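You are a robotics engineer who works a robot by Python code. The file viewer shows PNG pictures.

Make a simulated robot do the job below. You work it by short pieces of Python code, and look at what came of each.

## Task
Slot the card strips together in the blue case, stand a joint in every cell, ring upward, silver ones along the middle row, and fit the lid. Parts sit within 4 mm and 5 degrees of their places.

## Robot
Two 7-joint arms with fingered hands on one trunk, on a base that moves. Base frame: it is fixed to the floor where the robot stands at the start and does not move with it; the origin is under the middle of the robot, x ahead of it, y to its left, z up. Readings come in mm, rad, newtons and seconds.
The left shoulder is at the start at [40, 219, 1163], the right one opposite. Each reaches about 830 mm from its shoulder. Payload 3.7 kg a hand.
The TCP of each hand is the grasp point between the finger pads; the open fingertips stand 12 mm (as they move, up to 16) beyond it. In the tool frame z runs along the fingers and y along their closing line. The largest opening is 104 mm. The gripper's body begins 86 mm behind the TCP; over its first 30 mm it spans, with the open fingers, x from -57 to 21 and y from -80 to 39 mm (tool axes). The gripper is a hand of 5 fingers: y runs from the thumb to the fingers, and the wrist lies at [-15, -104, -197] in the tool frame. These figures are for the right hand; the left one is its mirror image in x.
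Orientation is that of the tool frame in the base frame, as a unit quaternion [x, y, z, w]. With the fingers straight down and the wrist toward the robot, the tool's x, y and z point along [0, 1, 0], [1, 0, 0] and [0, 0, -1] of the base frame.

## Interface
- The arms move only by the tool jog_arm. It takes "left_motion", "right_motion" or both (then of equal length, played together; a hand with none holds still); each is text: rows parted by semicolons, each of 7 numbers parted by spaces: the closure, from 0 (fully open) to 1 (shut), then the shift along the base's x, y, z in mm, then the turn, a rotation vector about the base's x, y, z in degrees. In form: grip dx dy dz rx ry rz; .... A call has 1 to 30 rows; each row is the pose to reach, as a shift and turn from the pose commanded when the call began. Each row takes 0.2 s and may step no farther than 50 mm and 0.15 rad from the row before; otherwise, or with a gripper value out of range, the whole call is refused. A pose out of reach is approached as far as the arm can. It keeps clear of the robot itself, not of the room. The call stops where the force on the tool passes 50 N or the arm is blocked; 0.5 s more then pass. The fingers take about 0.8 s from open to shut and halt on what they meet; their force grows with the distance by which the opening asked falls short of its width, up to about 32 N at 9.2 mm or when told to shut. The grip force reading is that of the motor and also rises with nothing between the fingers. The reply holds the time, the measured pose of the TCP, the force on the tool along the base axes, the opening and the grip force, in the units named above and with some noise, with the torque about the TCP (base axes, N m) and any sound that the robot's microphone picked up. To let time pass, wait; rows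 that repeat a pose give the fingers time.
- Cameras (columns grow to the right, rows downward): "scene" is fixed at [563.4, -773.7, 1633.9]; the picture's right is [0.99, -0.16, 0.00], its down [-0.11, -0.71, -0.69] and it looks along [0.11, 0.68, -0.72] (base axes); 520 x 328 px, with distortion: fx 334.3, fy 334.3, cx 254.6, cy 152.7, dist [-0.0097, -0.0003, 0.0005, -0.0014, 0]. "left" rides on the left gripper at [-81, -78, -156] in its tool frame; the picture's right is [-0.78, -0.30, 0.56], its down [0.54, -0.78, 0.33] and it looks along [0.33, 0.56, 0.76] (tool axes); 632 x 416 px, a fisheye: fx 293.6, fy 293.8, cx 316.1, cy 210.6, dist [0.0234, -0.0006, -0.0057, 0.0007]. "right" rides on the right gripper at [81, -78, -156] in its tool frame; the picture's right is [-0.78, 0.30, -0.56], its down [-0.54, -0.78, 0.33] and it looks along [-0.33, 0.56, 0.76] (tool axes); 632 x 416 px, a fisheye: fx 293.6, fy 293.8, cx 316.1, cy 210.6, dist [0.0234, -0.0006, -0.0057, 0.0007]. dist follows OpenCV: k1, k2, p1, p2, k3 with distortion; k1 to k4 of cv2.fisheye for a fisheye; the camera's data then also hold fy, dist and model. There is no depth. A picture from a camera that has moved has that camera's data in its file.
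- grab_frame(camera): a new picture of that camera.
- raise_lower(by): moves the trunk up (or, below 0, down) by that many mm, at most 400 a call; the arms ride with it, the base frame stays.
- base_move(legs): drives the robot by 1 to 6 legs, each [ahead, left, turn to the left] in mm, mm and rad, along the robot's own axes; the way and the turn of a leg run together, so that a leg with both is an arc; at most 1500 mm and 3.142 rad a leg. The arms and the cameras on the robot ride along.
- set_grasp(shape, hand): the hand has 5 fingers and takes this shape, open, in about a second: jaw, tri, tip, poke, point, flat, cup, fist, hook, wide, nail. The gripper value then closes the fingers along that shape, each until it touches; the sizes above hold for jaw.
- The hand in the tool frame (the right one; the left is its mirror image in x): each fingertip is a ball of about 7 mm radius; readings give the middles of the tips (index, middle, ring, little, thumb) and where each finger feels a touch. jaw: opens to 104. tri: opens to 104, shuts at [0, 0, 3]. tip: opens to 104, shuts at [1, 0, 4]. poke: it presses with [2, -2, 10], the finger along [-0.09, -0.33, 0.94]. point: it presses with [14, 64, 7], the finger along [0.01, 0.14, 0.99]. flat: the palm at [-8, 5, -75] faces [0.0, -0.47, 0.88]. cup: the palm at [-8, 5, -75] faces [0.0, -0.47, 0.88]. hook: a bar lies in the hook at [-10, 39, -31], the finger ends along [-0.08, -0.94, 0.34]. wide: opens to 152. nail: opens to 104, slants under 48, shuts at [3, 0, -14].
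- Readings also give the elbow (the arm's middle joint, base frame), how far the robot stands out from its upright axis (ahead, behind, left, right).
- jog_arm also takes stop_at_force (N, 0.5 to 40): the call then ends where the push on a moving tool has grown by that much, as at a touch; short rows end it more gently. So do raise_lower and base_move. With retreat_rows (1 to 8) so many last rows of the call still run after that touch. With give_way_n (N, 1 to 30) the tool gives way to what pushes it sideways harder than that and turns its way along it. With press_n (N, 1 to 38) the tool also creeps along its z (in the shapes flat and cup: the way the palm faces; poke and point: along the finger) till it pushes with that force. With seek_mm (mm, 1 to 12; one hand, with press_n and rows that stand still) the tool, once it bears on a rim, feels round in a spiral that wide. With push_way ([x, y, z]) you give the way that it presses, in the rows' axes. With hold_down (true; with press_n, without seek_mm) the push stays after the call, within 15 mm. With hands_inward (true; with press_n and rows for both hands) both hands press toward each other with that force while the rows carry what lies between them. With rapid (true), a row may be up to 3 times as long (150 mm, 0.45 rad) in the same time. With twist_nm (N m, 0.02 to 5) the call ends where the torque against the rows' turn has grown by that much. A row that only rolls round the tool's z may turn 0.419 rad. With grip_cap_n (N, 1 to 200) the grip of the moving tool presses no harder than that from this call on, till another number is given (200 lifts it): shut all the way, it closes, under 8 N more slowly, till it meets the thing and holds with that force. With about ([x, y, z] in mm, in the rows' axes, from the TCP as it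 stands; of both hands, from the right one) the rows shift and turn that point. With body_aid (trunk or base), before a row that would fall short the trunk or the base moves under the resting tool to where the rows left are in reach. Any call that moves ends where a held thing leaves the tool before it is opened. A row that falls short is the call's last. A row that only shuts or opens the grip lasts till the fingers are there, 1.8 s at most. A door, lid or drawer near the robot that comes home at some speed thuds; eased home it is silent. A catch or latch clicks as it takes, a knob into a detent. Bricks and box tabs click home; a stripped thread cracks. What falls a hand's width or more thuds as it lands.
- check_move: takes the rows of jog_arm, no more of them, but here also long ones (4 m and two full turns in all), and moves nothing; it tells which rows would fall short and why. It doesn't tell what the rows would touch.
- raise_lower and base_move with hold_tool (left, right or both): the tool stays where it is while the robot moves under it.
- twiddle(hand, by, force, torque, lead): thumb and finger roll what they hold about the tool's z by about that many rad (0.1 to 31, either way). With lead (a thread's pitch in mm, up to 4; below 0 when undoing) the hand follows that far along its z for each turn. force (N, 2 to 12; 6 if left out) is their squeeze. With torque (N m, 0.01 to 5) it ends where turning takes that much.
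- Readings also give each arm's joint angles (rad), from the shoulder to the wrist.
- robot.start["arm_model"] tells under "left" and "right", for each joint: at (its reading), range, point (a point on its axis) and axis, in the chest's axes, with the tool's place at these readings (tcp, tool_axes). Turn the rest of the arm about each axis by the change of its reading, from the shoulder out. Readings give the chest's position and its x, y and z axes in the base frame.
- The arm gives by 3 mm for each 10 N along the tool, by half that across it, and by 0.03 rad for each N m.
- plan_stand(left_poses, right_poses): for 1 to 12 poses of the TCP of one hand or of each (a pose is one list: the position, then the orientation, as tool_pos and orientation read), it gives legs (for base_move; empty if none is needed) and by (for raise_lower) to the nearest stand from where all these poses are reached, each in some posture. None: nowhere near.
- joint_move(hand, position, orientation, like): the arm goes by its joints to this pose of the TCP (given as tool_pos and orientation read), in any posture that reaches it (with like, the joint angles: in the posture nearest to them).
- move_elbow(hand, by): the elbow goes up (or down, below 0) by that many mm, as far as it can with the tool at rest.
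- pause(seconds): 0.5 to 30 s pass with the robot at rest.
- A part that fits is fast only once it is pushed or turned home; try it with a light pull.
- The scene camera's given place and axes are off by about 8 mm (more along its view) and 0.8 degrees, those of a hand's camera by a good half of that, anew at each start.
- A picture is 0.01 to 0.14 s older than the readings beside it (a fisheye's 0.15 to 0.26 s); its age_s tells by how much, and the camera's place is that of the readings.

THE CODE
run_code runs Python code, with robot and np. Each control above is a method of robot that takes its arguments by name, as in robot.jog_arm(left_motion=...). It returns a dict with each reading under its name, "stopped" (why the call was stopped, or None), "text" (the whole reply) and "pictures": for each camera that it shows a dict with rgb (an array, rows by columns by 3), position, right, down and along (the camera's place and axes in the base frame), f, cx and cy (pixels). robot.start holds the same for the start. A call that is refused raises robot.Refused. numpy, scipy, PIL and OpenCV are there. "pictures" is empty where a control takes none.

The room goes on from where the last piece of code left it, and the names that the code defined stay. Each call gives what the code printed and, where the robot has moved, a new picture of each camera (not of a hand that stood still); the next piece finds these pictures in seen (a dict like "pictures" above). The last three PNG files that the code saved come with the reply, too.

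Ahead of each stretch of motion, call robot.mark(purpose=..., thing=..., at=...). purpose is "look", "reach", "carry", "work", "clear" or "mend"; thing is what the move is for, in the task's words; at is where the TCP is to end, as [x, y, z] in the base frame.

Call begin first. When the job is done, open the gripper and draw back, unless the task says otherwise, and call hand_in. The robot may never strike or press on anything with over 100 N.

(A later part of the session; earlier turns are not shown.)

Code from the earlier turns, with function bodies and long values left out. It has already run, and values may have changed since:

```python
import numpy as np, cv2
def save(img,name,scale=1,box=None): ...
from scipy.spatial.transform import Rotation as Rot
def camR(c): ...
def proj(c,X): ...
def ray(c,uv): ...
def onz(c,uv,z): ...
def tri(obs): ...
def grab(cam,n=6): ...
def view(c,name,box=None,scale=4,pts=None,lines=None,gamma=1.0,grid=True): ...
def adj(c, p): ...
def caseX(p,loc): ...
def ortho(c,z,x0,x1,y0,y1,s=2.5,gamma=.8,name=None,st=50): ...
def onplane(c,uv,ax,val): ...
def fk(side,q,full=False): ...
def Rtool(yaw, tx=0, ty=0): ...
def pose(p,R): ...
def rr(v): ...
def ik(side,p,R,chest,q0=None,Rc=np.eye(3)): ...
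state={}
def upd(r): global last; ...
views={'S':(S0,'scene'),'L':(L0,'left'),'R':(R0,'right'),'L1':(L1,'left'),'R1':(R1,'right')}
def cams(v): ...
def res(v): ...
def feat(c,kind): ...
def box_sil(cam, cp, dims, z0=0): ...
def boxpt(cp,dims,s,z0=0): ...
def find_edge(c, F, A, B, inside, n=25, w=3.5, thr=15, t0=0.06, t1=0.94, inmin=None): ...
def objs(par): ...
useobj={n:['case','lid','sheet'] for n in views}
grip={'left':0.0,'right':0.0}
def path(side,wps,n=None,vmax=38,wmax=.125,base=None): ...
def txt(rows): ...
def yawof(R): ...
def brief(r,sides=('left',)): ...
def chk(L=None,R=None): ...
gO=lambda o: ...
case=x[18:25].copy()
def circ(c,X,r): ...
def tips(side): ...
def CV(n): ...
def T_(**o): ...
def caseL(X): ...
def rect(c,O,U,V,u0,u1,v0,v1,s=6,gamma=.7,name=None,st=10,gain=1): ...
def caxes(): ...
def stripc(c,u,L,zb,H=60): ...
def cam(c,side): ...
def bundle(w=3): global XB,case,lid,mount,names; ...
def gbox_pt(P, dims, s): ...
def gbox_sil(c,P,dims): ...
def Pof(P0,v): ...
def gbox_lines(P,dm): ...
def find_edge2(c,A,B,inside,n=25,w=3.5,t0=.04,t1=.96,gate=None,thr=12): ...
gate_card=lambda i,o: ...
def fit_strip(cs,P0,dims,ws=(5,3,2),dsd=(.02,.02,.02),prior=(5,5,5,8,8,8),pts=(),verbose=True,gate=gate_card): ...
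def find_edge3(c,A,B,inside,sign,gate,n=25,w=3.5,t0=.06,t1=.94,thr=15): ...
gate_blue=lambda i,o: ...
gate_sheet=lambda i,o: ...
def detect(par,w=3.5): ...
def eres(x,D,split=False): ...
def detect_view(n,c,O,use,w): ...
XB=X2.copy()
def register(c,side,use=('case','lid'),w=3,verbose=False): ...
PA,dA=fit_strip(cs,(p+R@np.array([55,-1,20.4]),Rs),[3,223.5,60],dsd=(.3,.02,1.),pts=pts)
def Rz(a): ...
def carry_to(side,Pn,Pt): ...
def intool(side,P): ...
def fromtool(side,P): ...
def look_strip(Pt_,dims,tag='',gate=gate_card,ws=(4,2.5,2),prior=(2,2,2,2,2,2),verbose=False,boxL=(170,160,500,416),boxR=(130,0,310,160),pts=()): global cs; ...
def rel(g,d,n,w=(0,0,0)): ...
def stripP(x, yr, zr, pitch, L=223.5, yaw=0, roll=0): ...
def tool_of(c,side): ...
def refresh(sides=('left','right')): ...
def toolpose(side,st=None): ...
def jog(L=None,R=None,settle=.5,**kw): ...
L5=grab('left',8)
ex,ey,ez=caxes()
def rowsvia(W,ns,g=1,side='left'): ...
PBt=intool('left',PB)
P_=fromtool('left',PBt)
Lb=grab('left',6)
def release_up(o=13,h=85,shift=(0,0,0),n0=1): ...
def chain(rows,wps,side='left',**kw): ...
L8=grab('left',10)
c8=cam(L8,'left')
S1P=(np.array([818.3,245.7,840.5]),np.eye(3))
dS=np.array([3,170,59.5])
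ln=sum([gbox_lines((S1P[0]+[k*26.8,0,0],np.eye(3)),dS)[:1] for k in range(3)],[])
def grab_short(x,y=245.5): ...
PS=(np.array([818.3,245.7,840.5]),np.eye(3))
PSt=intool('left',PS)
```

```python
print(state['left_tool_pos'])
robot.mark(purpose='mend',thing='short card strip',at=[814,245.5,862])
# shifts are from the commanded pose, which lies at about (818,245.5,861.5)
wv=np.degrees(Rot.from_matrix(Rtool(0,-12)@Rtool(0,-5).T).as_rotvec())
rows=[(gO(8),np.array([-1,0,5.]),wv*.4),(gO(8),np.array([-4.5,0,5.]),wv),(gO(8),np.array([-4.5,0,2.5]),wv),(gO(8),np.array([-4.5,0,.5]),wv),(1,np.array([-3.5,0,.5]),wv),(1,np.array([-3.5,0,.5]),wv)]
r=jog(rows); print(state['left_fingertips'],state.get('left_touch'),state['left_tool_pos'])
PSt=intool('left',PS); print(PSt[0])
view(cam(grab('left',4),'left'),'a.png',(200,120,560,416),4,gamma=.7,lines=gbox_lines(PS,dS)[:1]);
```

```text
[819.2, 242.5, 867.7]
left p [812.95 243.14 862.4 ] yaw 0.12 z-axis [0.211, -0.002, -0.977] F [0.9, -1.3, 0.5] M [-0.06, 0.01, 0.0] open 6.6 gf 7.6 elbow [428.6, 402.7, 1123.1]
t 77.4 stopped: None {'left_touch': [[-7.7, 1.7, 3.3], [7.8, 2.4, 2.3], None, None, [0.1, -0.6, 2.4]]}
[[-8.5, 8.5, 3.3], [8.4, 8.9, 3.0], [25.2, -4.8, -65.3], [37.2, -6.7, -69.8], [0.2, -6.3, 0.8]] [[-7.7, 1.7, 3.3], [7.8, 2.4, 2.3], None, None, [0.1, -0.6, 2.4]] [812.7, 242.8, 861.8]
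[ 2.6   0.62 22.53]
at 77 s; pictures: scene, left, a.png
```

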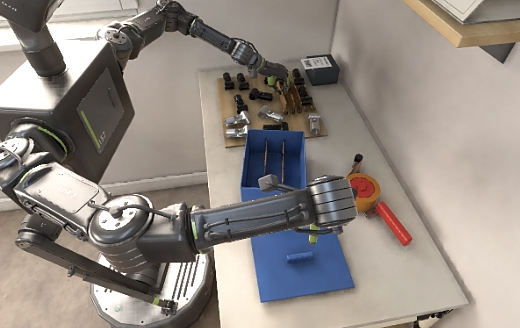

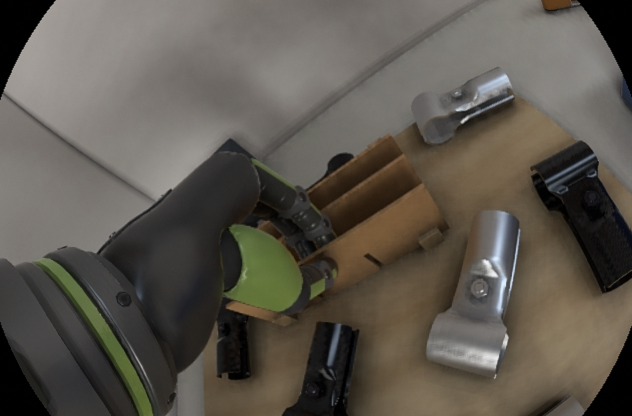

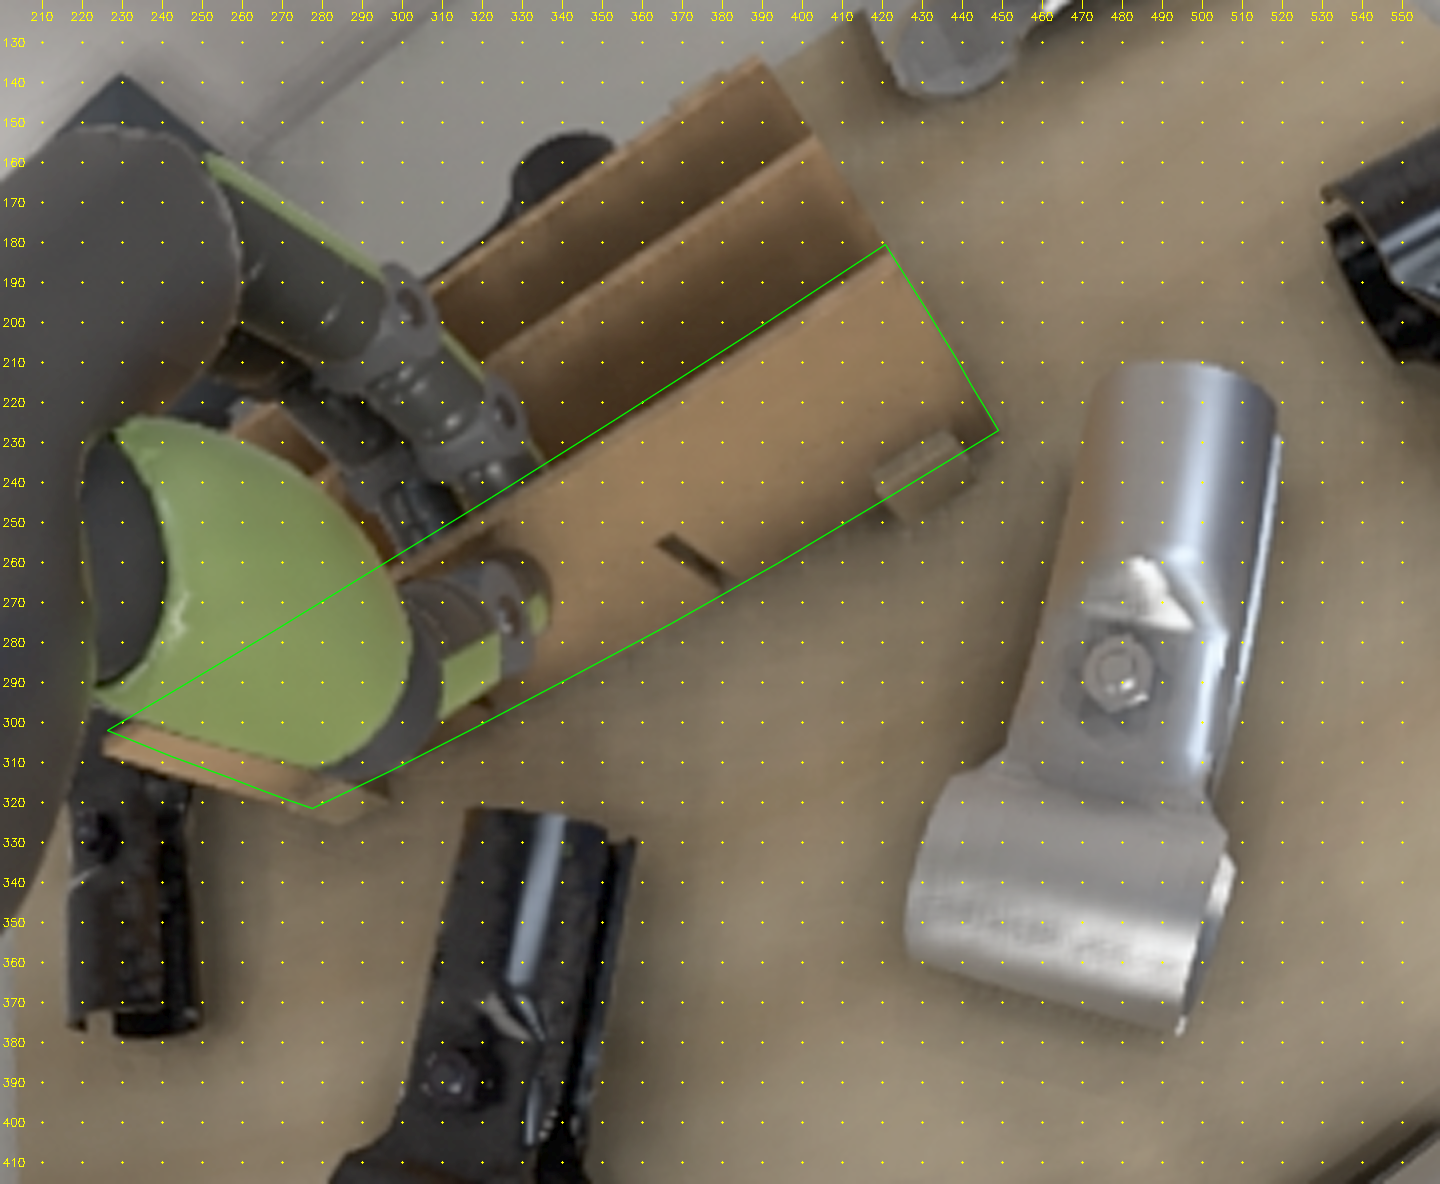

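```python
p,R=toolpose('left')
def carry_short(yl):
    p,R=toolpose('left')
    tgt=caseX(case,[0,yl,0])[0]; tgt[2]=978
    robot.mark(purpose='carry',thing='short card strip',at=[float(tgt[0]),float(tgt[1]),861])
    Rt=Rtool(case[3]-90,-7)
    return path('left',[(p+[0,0,25],R,1),(p+[-2,0,80],R,1),([790,170,985],Rtool(-28,-10),1),(tgt+[3,25,12],Rtool(-96,-7),1),(tgt,Rt,1)],vmax=34,wmax=.115)
rows=carry_short(54.8); print(len(rows)); chk(rows)
r=jog(rows); print(state['left_fingertips'],state['left_touch'],state['left_joint angles'])
cs=[register(grab('left',10),'left',verbose=True),register(grab('right',10),'right',verbose=True)]
PS=fromtool('left',PSt)
view(cs[0],'a.png',(150,110,600,416),3.6,gamma=.7,lines=gbox_lines(PS,dS)[:1]);view(cs[1],'b.png',(110,0,300,150),7,gamma=.7,lines=gbox_lines(PS,dS)[:1]);
```

```text
20
every row is in reach
left fingertips at the last pose, as now bent (base frame): [[714.0, -84.0, 975.0], [729.0, -88.0, 975.0], [751.0, -71.0, 1041.0], [763.0, -72.0, 1046.0], [725.0, -71.0, 975.0]]
left p [724.34 -79.06 978.3 ] yaw -103.23 z-axis [-0.029, -0.119, -0.992] F [0.5, 0.0, -0.1] M [0.01, -0.02, -0.01] open 6.5 gf 7.8 elbow [566.4, 256.0, 1104.9]
t 82.6 stopped: None {'left_touch': [[-7.2, 2.1, 2.1], [8.1, 2.0, 2.4], None, None, [0.2, -0.9, 1.9]]}
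[[-8.5, 8.5, 3.3], [8.4, 8.9, 3.0], [25.0, -4.3, -64.2], [36.9, -5.1, -69.6], [0.2, -6.3, 0.8]] [[-7.2, 2.1, 2.1], [8.1, 2.0, 2.4], None, None, [0.2, -0.9, 1.9]] [1.319, 0.737, -1.162, 1.429, 1.957, -1.3, -0.935]
reg left [-1.85  0.4   1.9  -0.16  0.16  0.07] 91 0.89
reg right [-0.18  0.24 -0.77 -0.14 -0.15 -0.2 ] 169 0.45
at 83 s; pictures: scene, left, a.png, b.png
```

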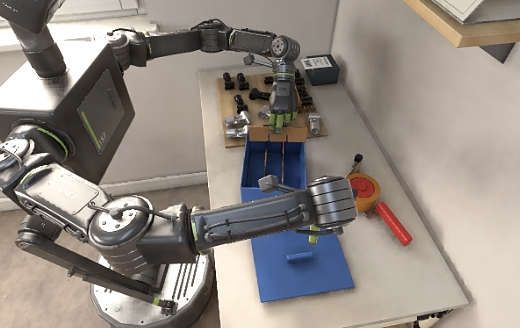

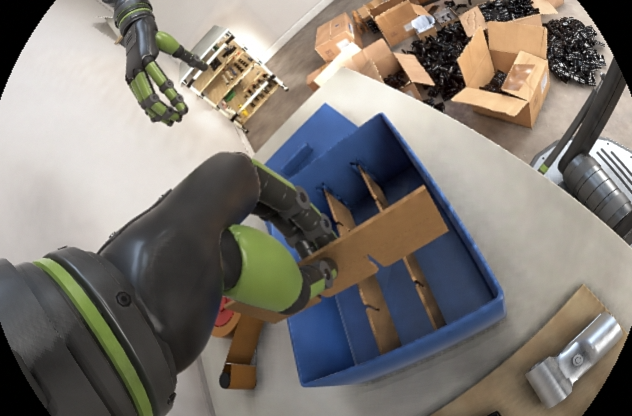

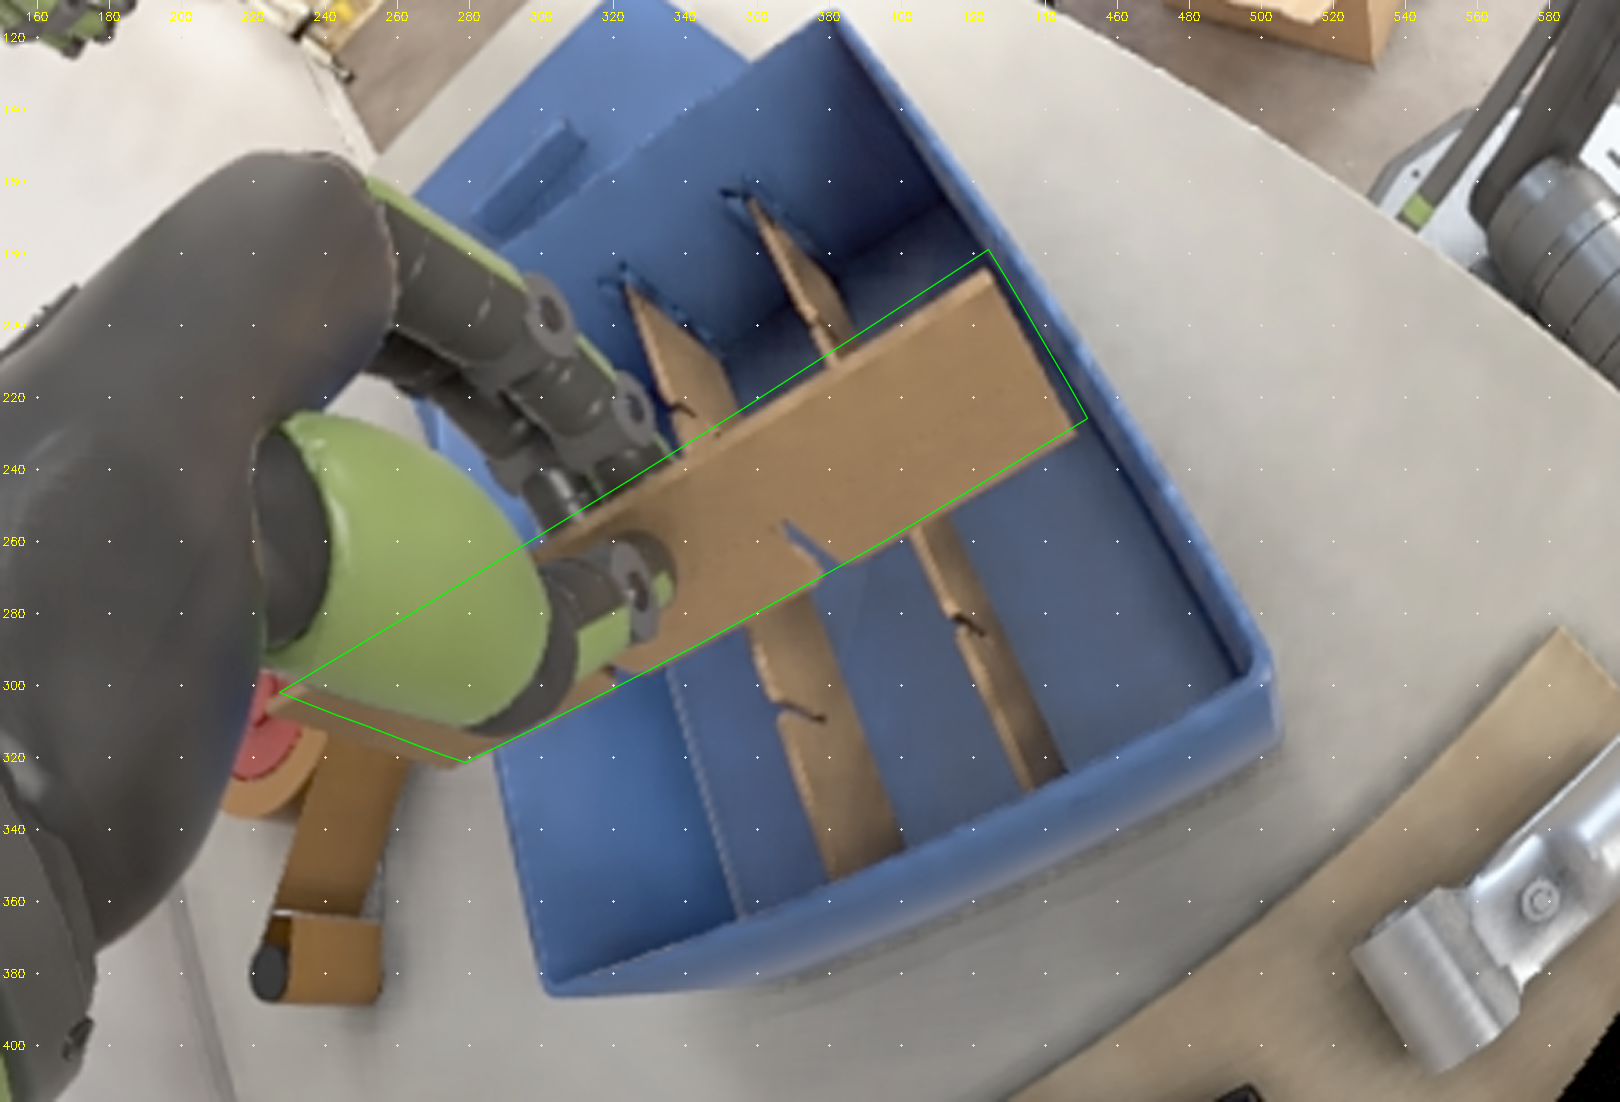

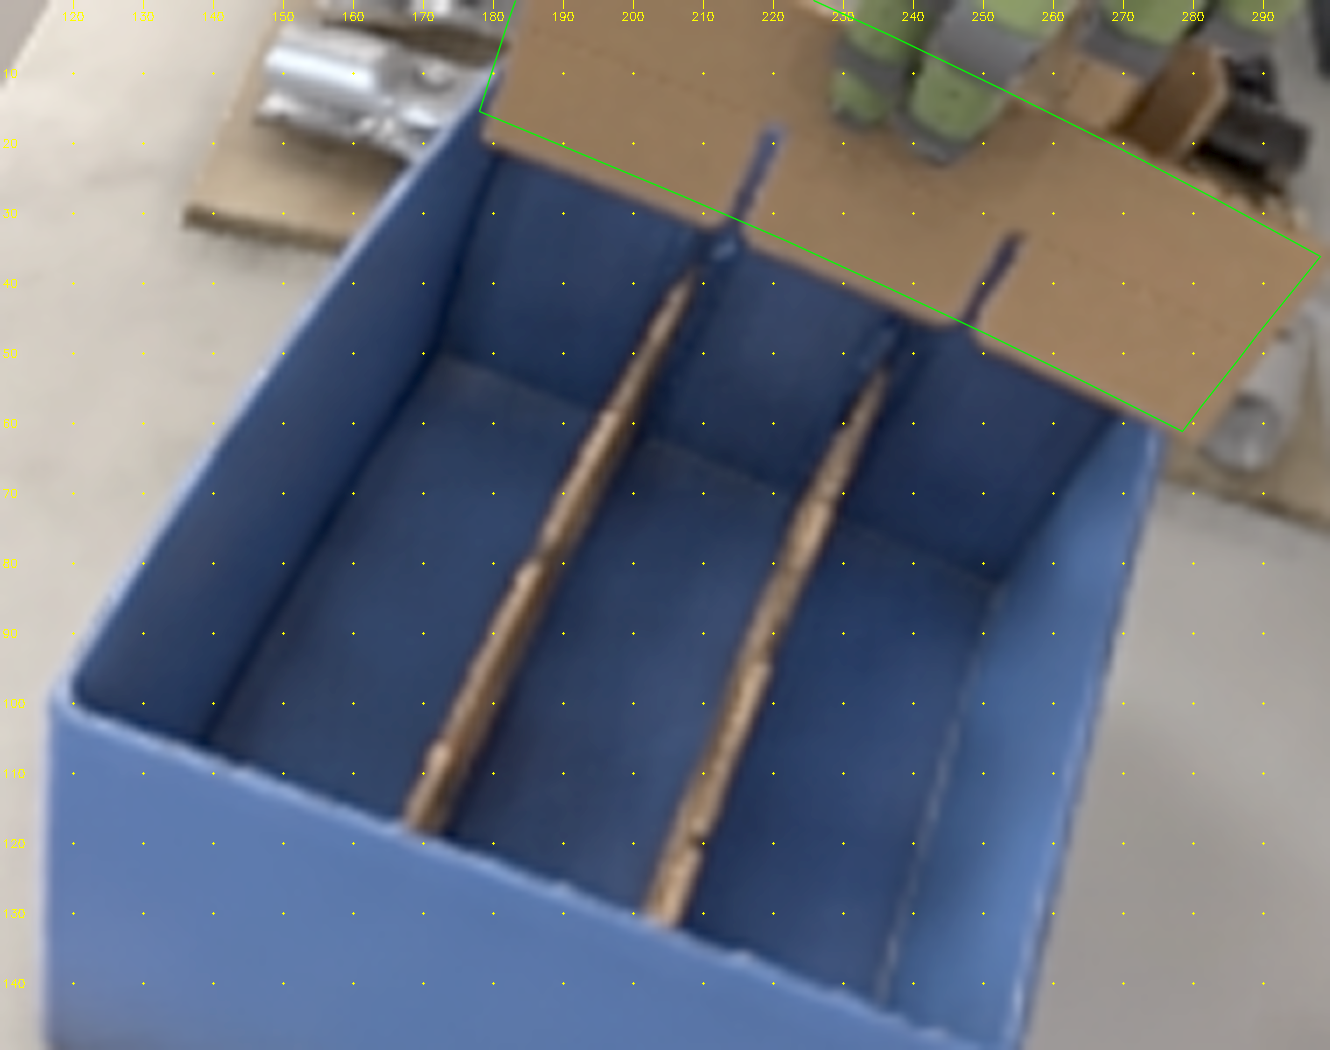

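```python
L9=grab('left',10); R9=grab('right',10)
views['L9']=(L9,'left');useobj['L9']=['case','lid']
views['L5']=(L5,'left');useobj['L5']=['case','lid']
views['Lb']=(Lb,'left');useobj['Lb']=['case','lid']
views['R2']=(R9,'right')
names=list(views); 
for k in ('L6','L8'):
    if k in views: oldviews=globals().get('oldviews',{}); oldviews[k]=views.pop(k)
D=bundle(w=4.5); D=bundle(w=3)
print(XB[37:].reshape(-1,6),names)
for d,r_ in zip(D,eres(XB,D,True)):
    if d[0] in('L9','Lb','R2'): print(d[:4],len(r_),(.7*np.mean(r_)).round(2),(.7*np.std(r_)).round(2))
```

```text
116.6887732787377
1267
[[-3.7   2.39 -7.65 -0.38 -0.45  0.25]
 [-2.53  3.23 -3.92  0.07 -0.24 -0.18]
 [ 0.24 -2.32  3.97  0.04  0.26 -0.34]]
[ 710.67 -130.01  804.82  -13.02  178.71  233.76  110.09]
[ 726.68 -406.18  811.98   89.86  181.05  236.29]
808.0
[[-0.04  0.11  0.05 -0.11  0.17 -0.01]
 [ 0.03  0.07  0.31  0.04  0.27 -0.  ]
 [-0.03 -0.09 -0.55  0.09 -0.08  0.09]]
112.66522128768995
1251
[[-3.72  2.33 -7.96 -0.41 -0.45  0.27]
 [-2.58  3.36 -3.74  0.08 -0.17 -0.21]
 [ 0.08 -2.24  3.89 -0.    0.28 -0.36]]
[ 710.59 -130.28  804.35  -13.02  178.8   233.68  110.21]
[ 726.46 -406.66  811.93   89.85  181.17  236.31]
808.0
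[[-0.01  0.07  0.01 -0.08  0.12 -0.04]
 [-0.   -0.01  0.37  0.02  0.32 -0.02]
 [ 0.05 -0.06 -0.62  0.09 -0.07  0.09]]
[[-0.02  0.01 -0.01 -0.01 -0.01  0.01]
 [-0.17  0.01 -0.06  0.03 -0.06 -0.05]
 [ 0.05  0.17 -0.06 -0.03 -0.01  0.06]
 [ 1.12  0.07  0.43  0.02 -0.01  0.02]
 [-0.   -0.21  0.08  0.08  0.02  0.  ]
 [-0.13 -0.09  0.14  0.02 -0.07 -0.02]
 [-0.04 -0.01  0.03 -0.03  0.02 -0.15]
 [-0.19  0.07 -0.86 -0.16 -0.02  0.01]
 [-0.01  0.07  0.01 -0.08  0.12 -0.04]
 [-0.   -0.01  0.37  0.02  0.32 -0.02]
 [ 0.05 -0.06 -0.62  0.09 -0.07  0.09]] ['S', 'L', 'R', 'L1', 'R1', 'L2', 'R2', 'L4', 'L9', 'L5', 'Lb']
('R2', 'case', (0, 0, 0), (1, 0, 0)) 22 0.09 0.14
('R2', 'case', (0, 0, 1), (0, 1, 1)) 18 -0.21 0.18
('R2', 'case', (1, 0, 1), (1, 1, 1)) 17 -0.19 0.15
('R2', 'case', (0, 0, 0), (0, 0, 1)) 10 0.73 0.11
('R2', 'case', (1, 0, 0), (1, 0, 1)) 10 0.71 0.19
('R2', 'lid', (0, 0, 1), (1, 0, 1)) 21 0.2 0.07
('R2', 'lid', (0, 1, 1), (1, 1, 1)) 22 0.1 0.1
('R2', 'lid', (0, 0, 1), (0, 1, 1)) 21 -0.13 0.07
('R2', 'lid', (1, 0, 1), (1, 1, 1)) 22 0.13 0.14
('L9', 'case', (0, 0, 1), (1, 0, 1)) 3 0.54 0.23
('L9', 'case', (0, 0, 1), (0, 1, 1)) 22 -0.12 0.08
('L9', 'case', (1, 0, 1), (1, 1, 1)) 7 -0.12 0.26
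('L9', 'case', (0, 1, 0), (0, 1, 1)) 3 1.16 0.02
('L9', 'case', (1, 1, 0), (1, 1, 1)) 8 -0.06 0.06
('L9', 'lid', (0, 0, 1), (1, 0, 1)) 5 0.29 0.19
('L9', 'lid', (0, 1, 1), (1, 1, 1)) 17 0.09 0.08
('L9', 'lid', (0, 0, 1), (0, 1, 1)) 17 -0.13 0.05
('Lb', 'case', (0, 0, 1), (1, 0, 1)) 9 -0.52 0.1
('Lb', 'case', (0, 0, 0), (0, 1, 0)) 5 -0.97 0.09
('Lb', 'case', (1, 0, 1), (1, 1, 1)) 18 0.23 0.12
('Lb', 'case', (0, 0, 0), (0, 0, 1)) 10 0.8 0.05
('Lb', 'case', (0, 1, 0), (0, 1, 1)) 9 -0.14 0.12
('Lb', 'lid', (0, 0, 1), (1, 0, 1)) 8 -0.27 0.04
('Lb', 'lid', (0, 1, 0), (1, 1, 0)) 3 -0.51 0.03
at 83 s; pictures: none, as the robot has not moved
```

```python
ex,ey,ez=caxes()
cs=[register(L9,'left',verbose=True),register(R9,'right',verbose=True)]
pts=[(0,(0,0,0),(448.5,230.3),.6),(0,(1,0,1),(423.5,184),.6),(0,(0,1,0),(276,323),1),(1,(1,0,0),(178.3,19.5),.7),(1,(1,1,0),(280,63),.8)]
PS,dS_=fit_strip(cs,PS,[3,169.5,59.7],ws=(6,3,2),pts=pts,dsd=(.02,2,.7)); print(dS_)
print(caseL([gbox_pt(PS,dS_,(.5,a,b)) for a in (0,1) for b in (0,1)]))
view(cs[0],'a.png',(200,130,530,400),4.5,gamma=.7,lines=gbox_lines(PS,dS_)[:1]+[caseX(case,[[-85,y,64],[85,y,64]]) for y in (54.8,-54.8)]+[caseX(case,[[x_,-112,64],[x_,112,64]]) for x_ in (27.4,-27.4)]+[caseX(case,[[-85.2,-112.6,110],[-85.2,112.6,110],[85.2,112.6,110]])])
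view(cs[1],'b.png',(110,0,300,150),7,gamma=.7,lines=gbox_lines(PS,dS_)[1:]+[caseX(case,[[-85,y,64],[85,y,64]]) for y in (54.8,0,-54.8)]);
```

```text
reg left [ 0.07  0.06 -0.13 -0.08  0.12 -0.07] 92 0.49
reg right [-0.02  0.03  0.02 -0.03  0.02 -0.14] 167 0.34
(0, (0, 0, 0), (0, 1, 0)) 21 -0.02 0.4
(0, (1, 0, 1), (1, 1, 1)) 9 0.01 0.09
(0, (0, 0, 0), (0, 0, 1)) 14 0.12 0.2
(1, (1, 0, 0), (1, 1, 0)) 40 -0.04 0.31
(1, (1, 0, 0), (1, 0, 1)) 3 -0.93 0.22
pts [[-0.3, -0.3], [-0.0, 0.0], [-0.1, -0.3], [0.8, 0.1], [0.1, -0.2]]
v [ 2.91  2.78 -0.78 -3.51 -0.69  0.36  0.   -0.12 -0.11] sd [0.41 0.32 0.39 0.58 0.23 0.15 0.02 0.82 0.7 ]
[  3.   169.38  59.59]
[[-77.22  53.85 118.81]
 [-78.84  51.87 178.35]
 [ 92.1   54.11 123.42]
 [ 90.48  52.13 182.96]]
at 83 s; pictures: a.png, b.png
```

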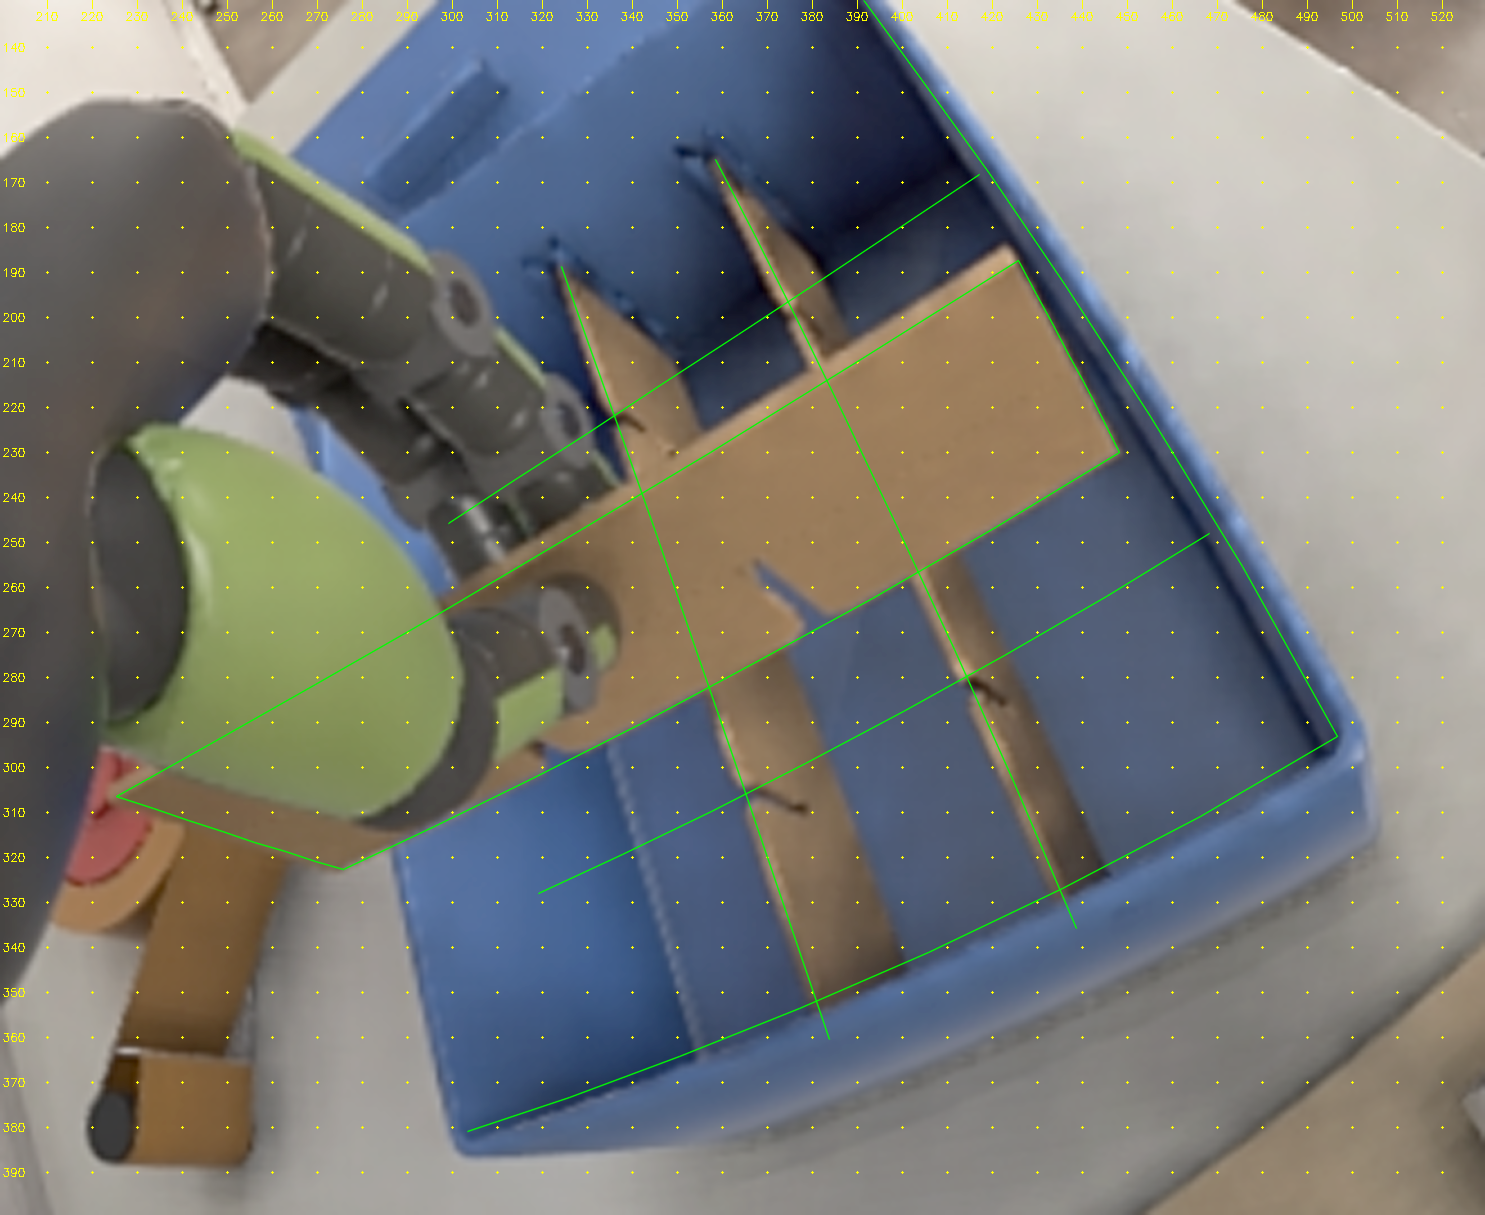

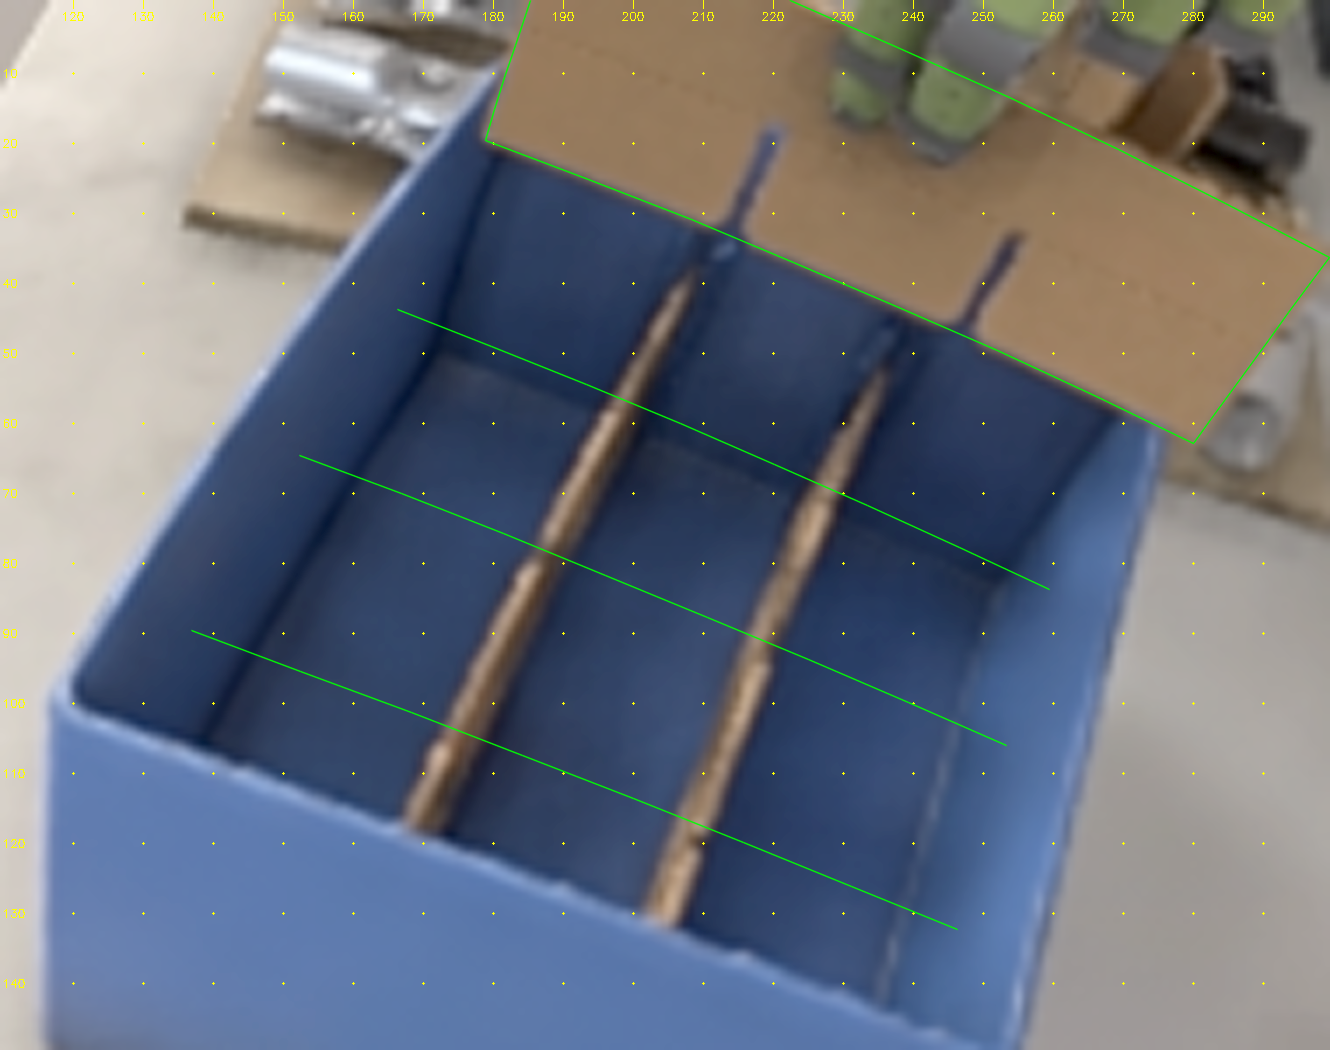

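```python
dS=np.array([3,169.4,59.7])
def shortP(y,xn,z,pitch,yaw=0,roll=0):
    Rr=Rz(case[3]-90+yaw)@Rot.from_euler('x',pitch,degrees=True).as_matrix()@Rot.from_euler('y',roll,degrees=True).as_matrix()
    return (caseX(case,[xn,y,z])[0]+Rr@np.array([0,dS[1]/2,dS[2]/2]),Rr)
def dip_short(PS,y):
    Ps=[shortP(y,-82.3,115,2.6),shortP(y,-82.8,104,3.3),shortP(y,-85.5,103.5,3.0),shortP(y,-85.6,99.5,1.2),shortP(y,-84.8,88,0),shortP(y,-84.8,69,0)]
    return rowsvia([carry_to('left',PS,P_) for P_ in Ps],[2,2,2,3,2,4])
PSt=intool('left',PS)
r=jog(dip_short(PS,54.6),stop_at_force=5)
def look_short(Pt_,ws=(6,3,2),prior=(2,2,2,3,3,3)):
    global cs
    cs=[register(grab('left',10),'left'),register(grab('right',10),'right')]
    P,dm=fit_strip(cs,fromtool('left',Pt_),dS,ws=ws,prior=prior,verbose=False)
    print('corners in case frame'); print(caseL([gbox_pt(P,dm,(.5,a,b)) for a in (0,1) for b in (0,1)]))
    view(cs[0],'a.png',(200,110,560,400),4.2,gamma=.65,lines=gbox_lines(P,dm)[:1])
    view(cs[1],'b.png',(110,0,300,150),6,gamma=.65,lines=gbox_lines(P,dm)[1:])
    return P
PS=look_short(PSt)
```

```text
left p [718.66 -74.4  925.06] yaw -103.46 z-axis [-0.059, -0.145, -0.988] F [-0.1, 0.2, -0.6] M [-0.01, 0.01, -0.02] open 5.0 gf 8.0 elbow [557.5, 258.8, 1081.9]
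t 86.1 stopped: None {'left_touch': [[-7.8, 1.5, 3.2], [8.7, 2.2, 2.5], None, None, [-0.4, -1.0, 2.3]]}
corners in case frame
[[-85.82  54.56  73.61]
 [-84.3   60.6  132.99]
 [ 83.49  50.58  69.69]
 [ 85.01  56.62 129.07]]
at 86 s; pictures: scene, left, a.png, b.png
```

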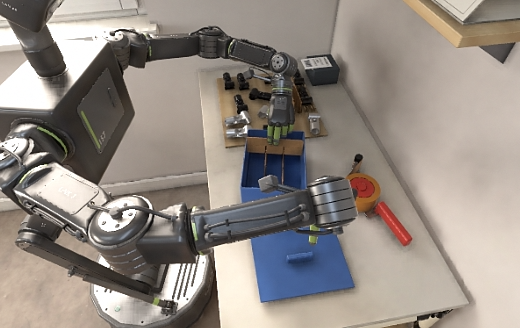

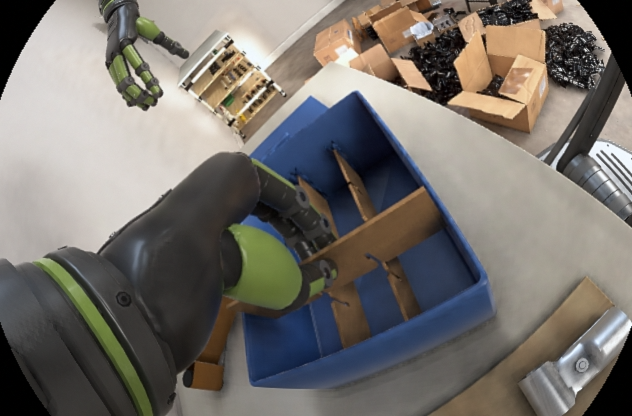

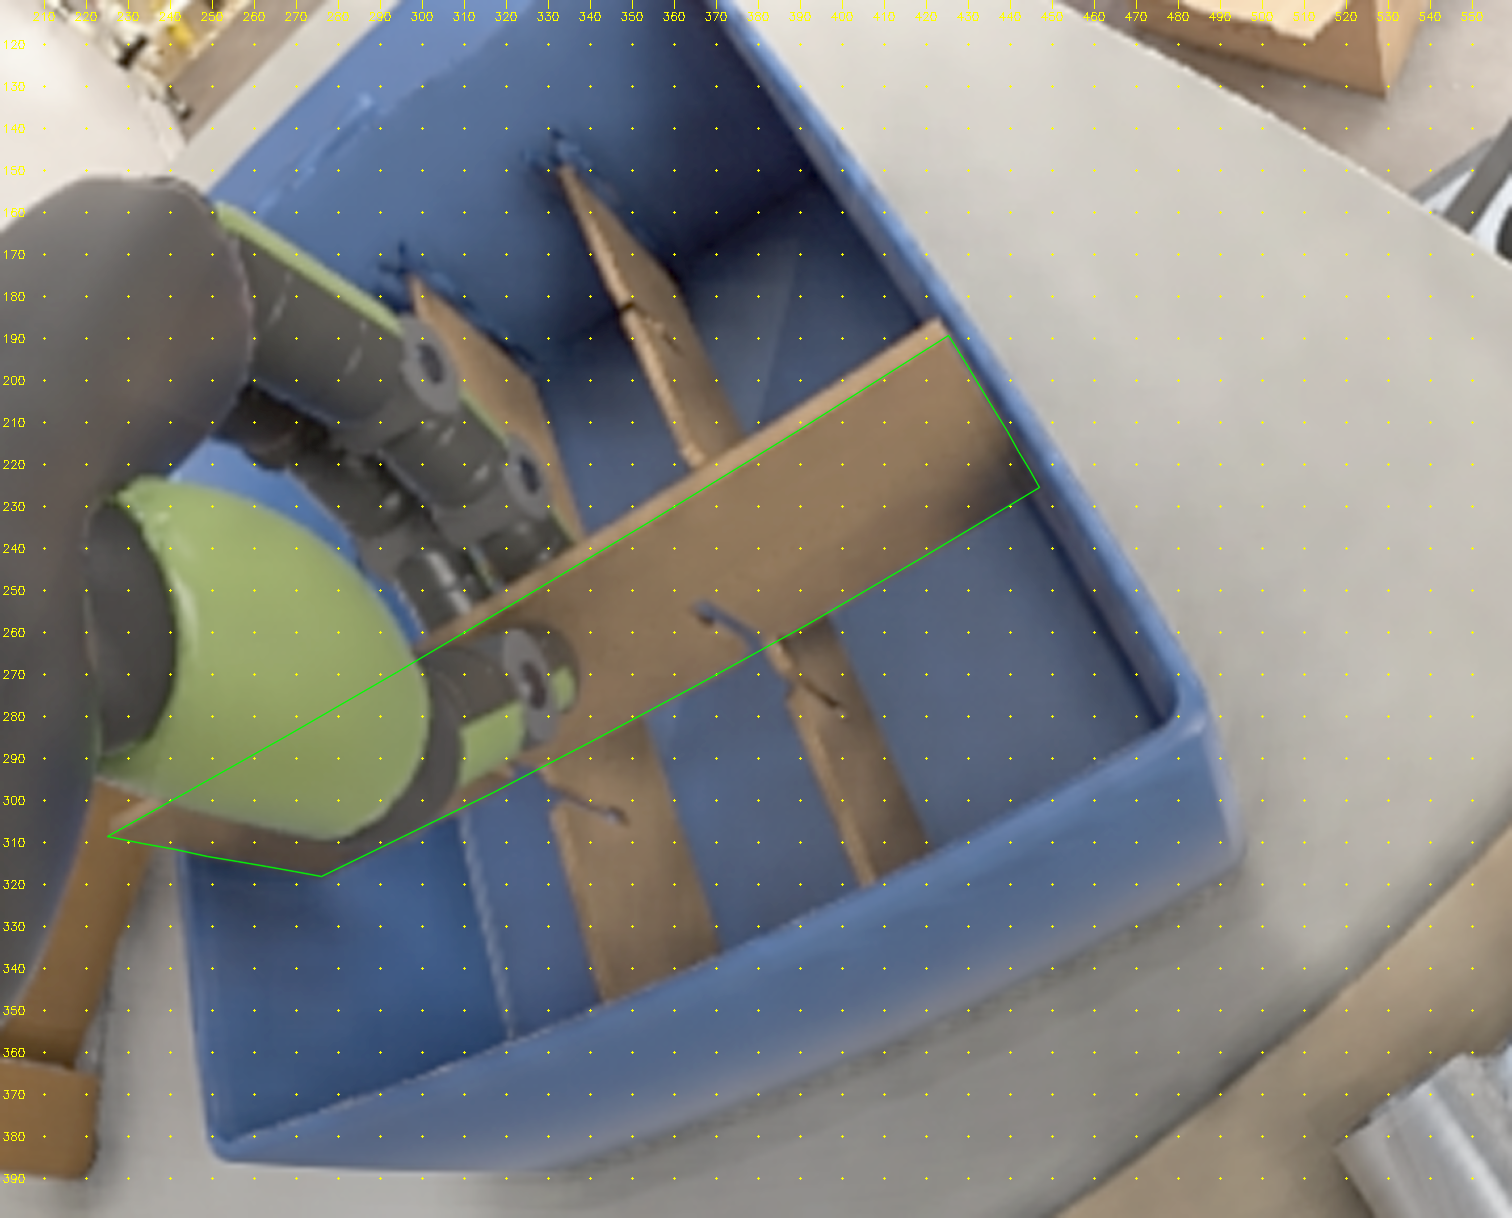

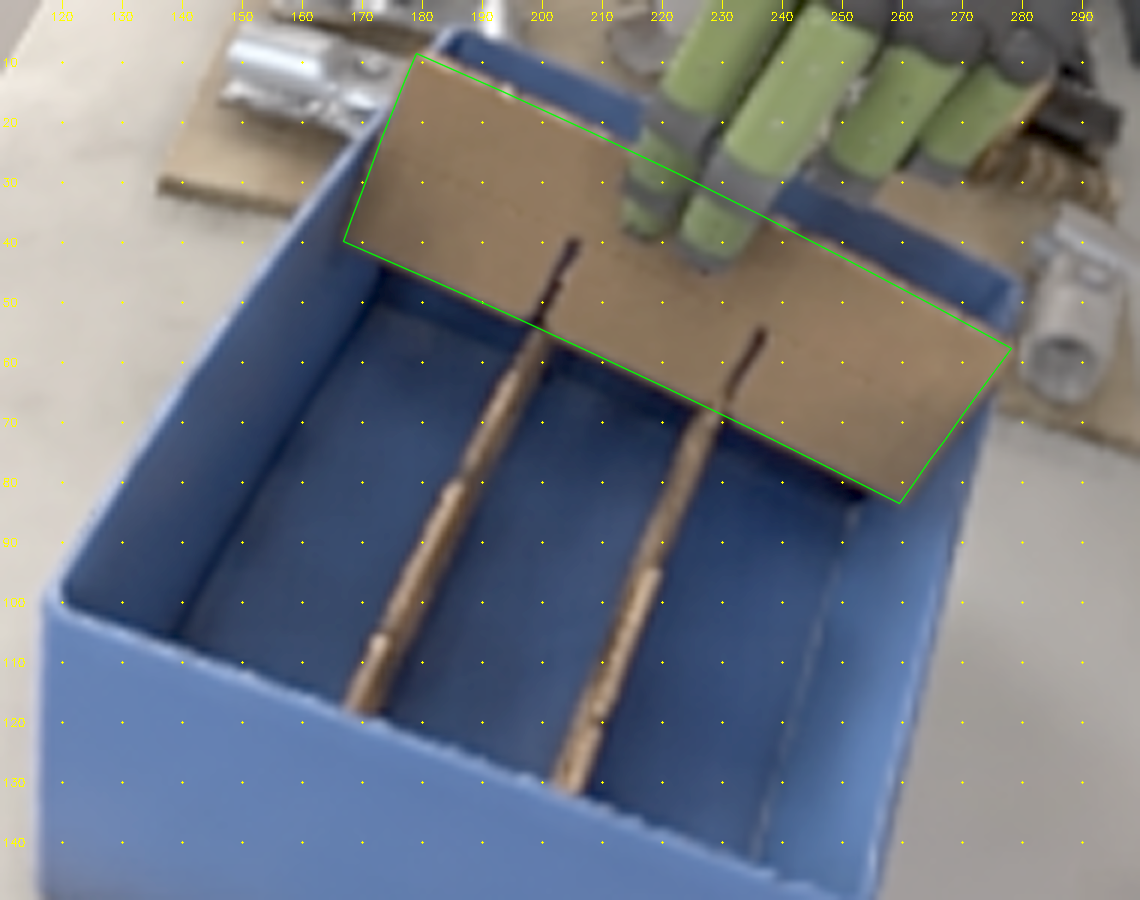

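```python
PSt=intool('left',PS)
Ps=[shortP(54.6,-84.9,68,0),shortP(54.6,-84.8,41,0)]
r=jog(rowsvia([carry_to('left',PS,P_) for P_ in Ps],[3,6]),stop_at_force=5)
PS=look_short(PSt)
```

```text
left p [717.68 -77.63 895.59] yaw -101.94 z-axis [-0.014, -0.049, -0.999] F [0.7, -0.3, 1.1] M [0.0, -0.01, -0.04] open 4.8 gf 7.7 elbow [560.6, 255.9, 1076.1]
t 88.3 stopped: None {'left_touch': [[-8.2, 2.8, 4.1], [9.4, 2.2, 2.8], None, None, [0.0, -1.9, 2.9]]}
corners in case frame
[[-85.01  51.76  40.62]
 [-84.86  51.83 100.32]
 [ 84.37  54.51  40.2 ]
 [ 84.51  54.58  99.9 ]]
at 88 s; pictures: scene, left, a.png, b.png
```

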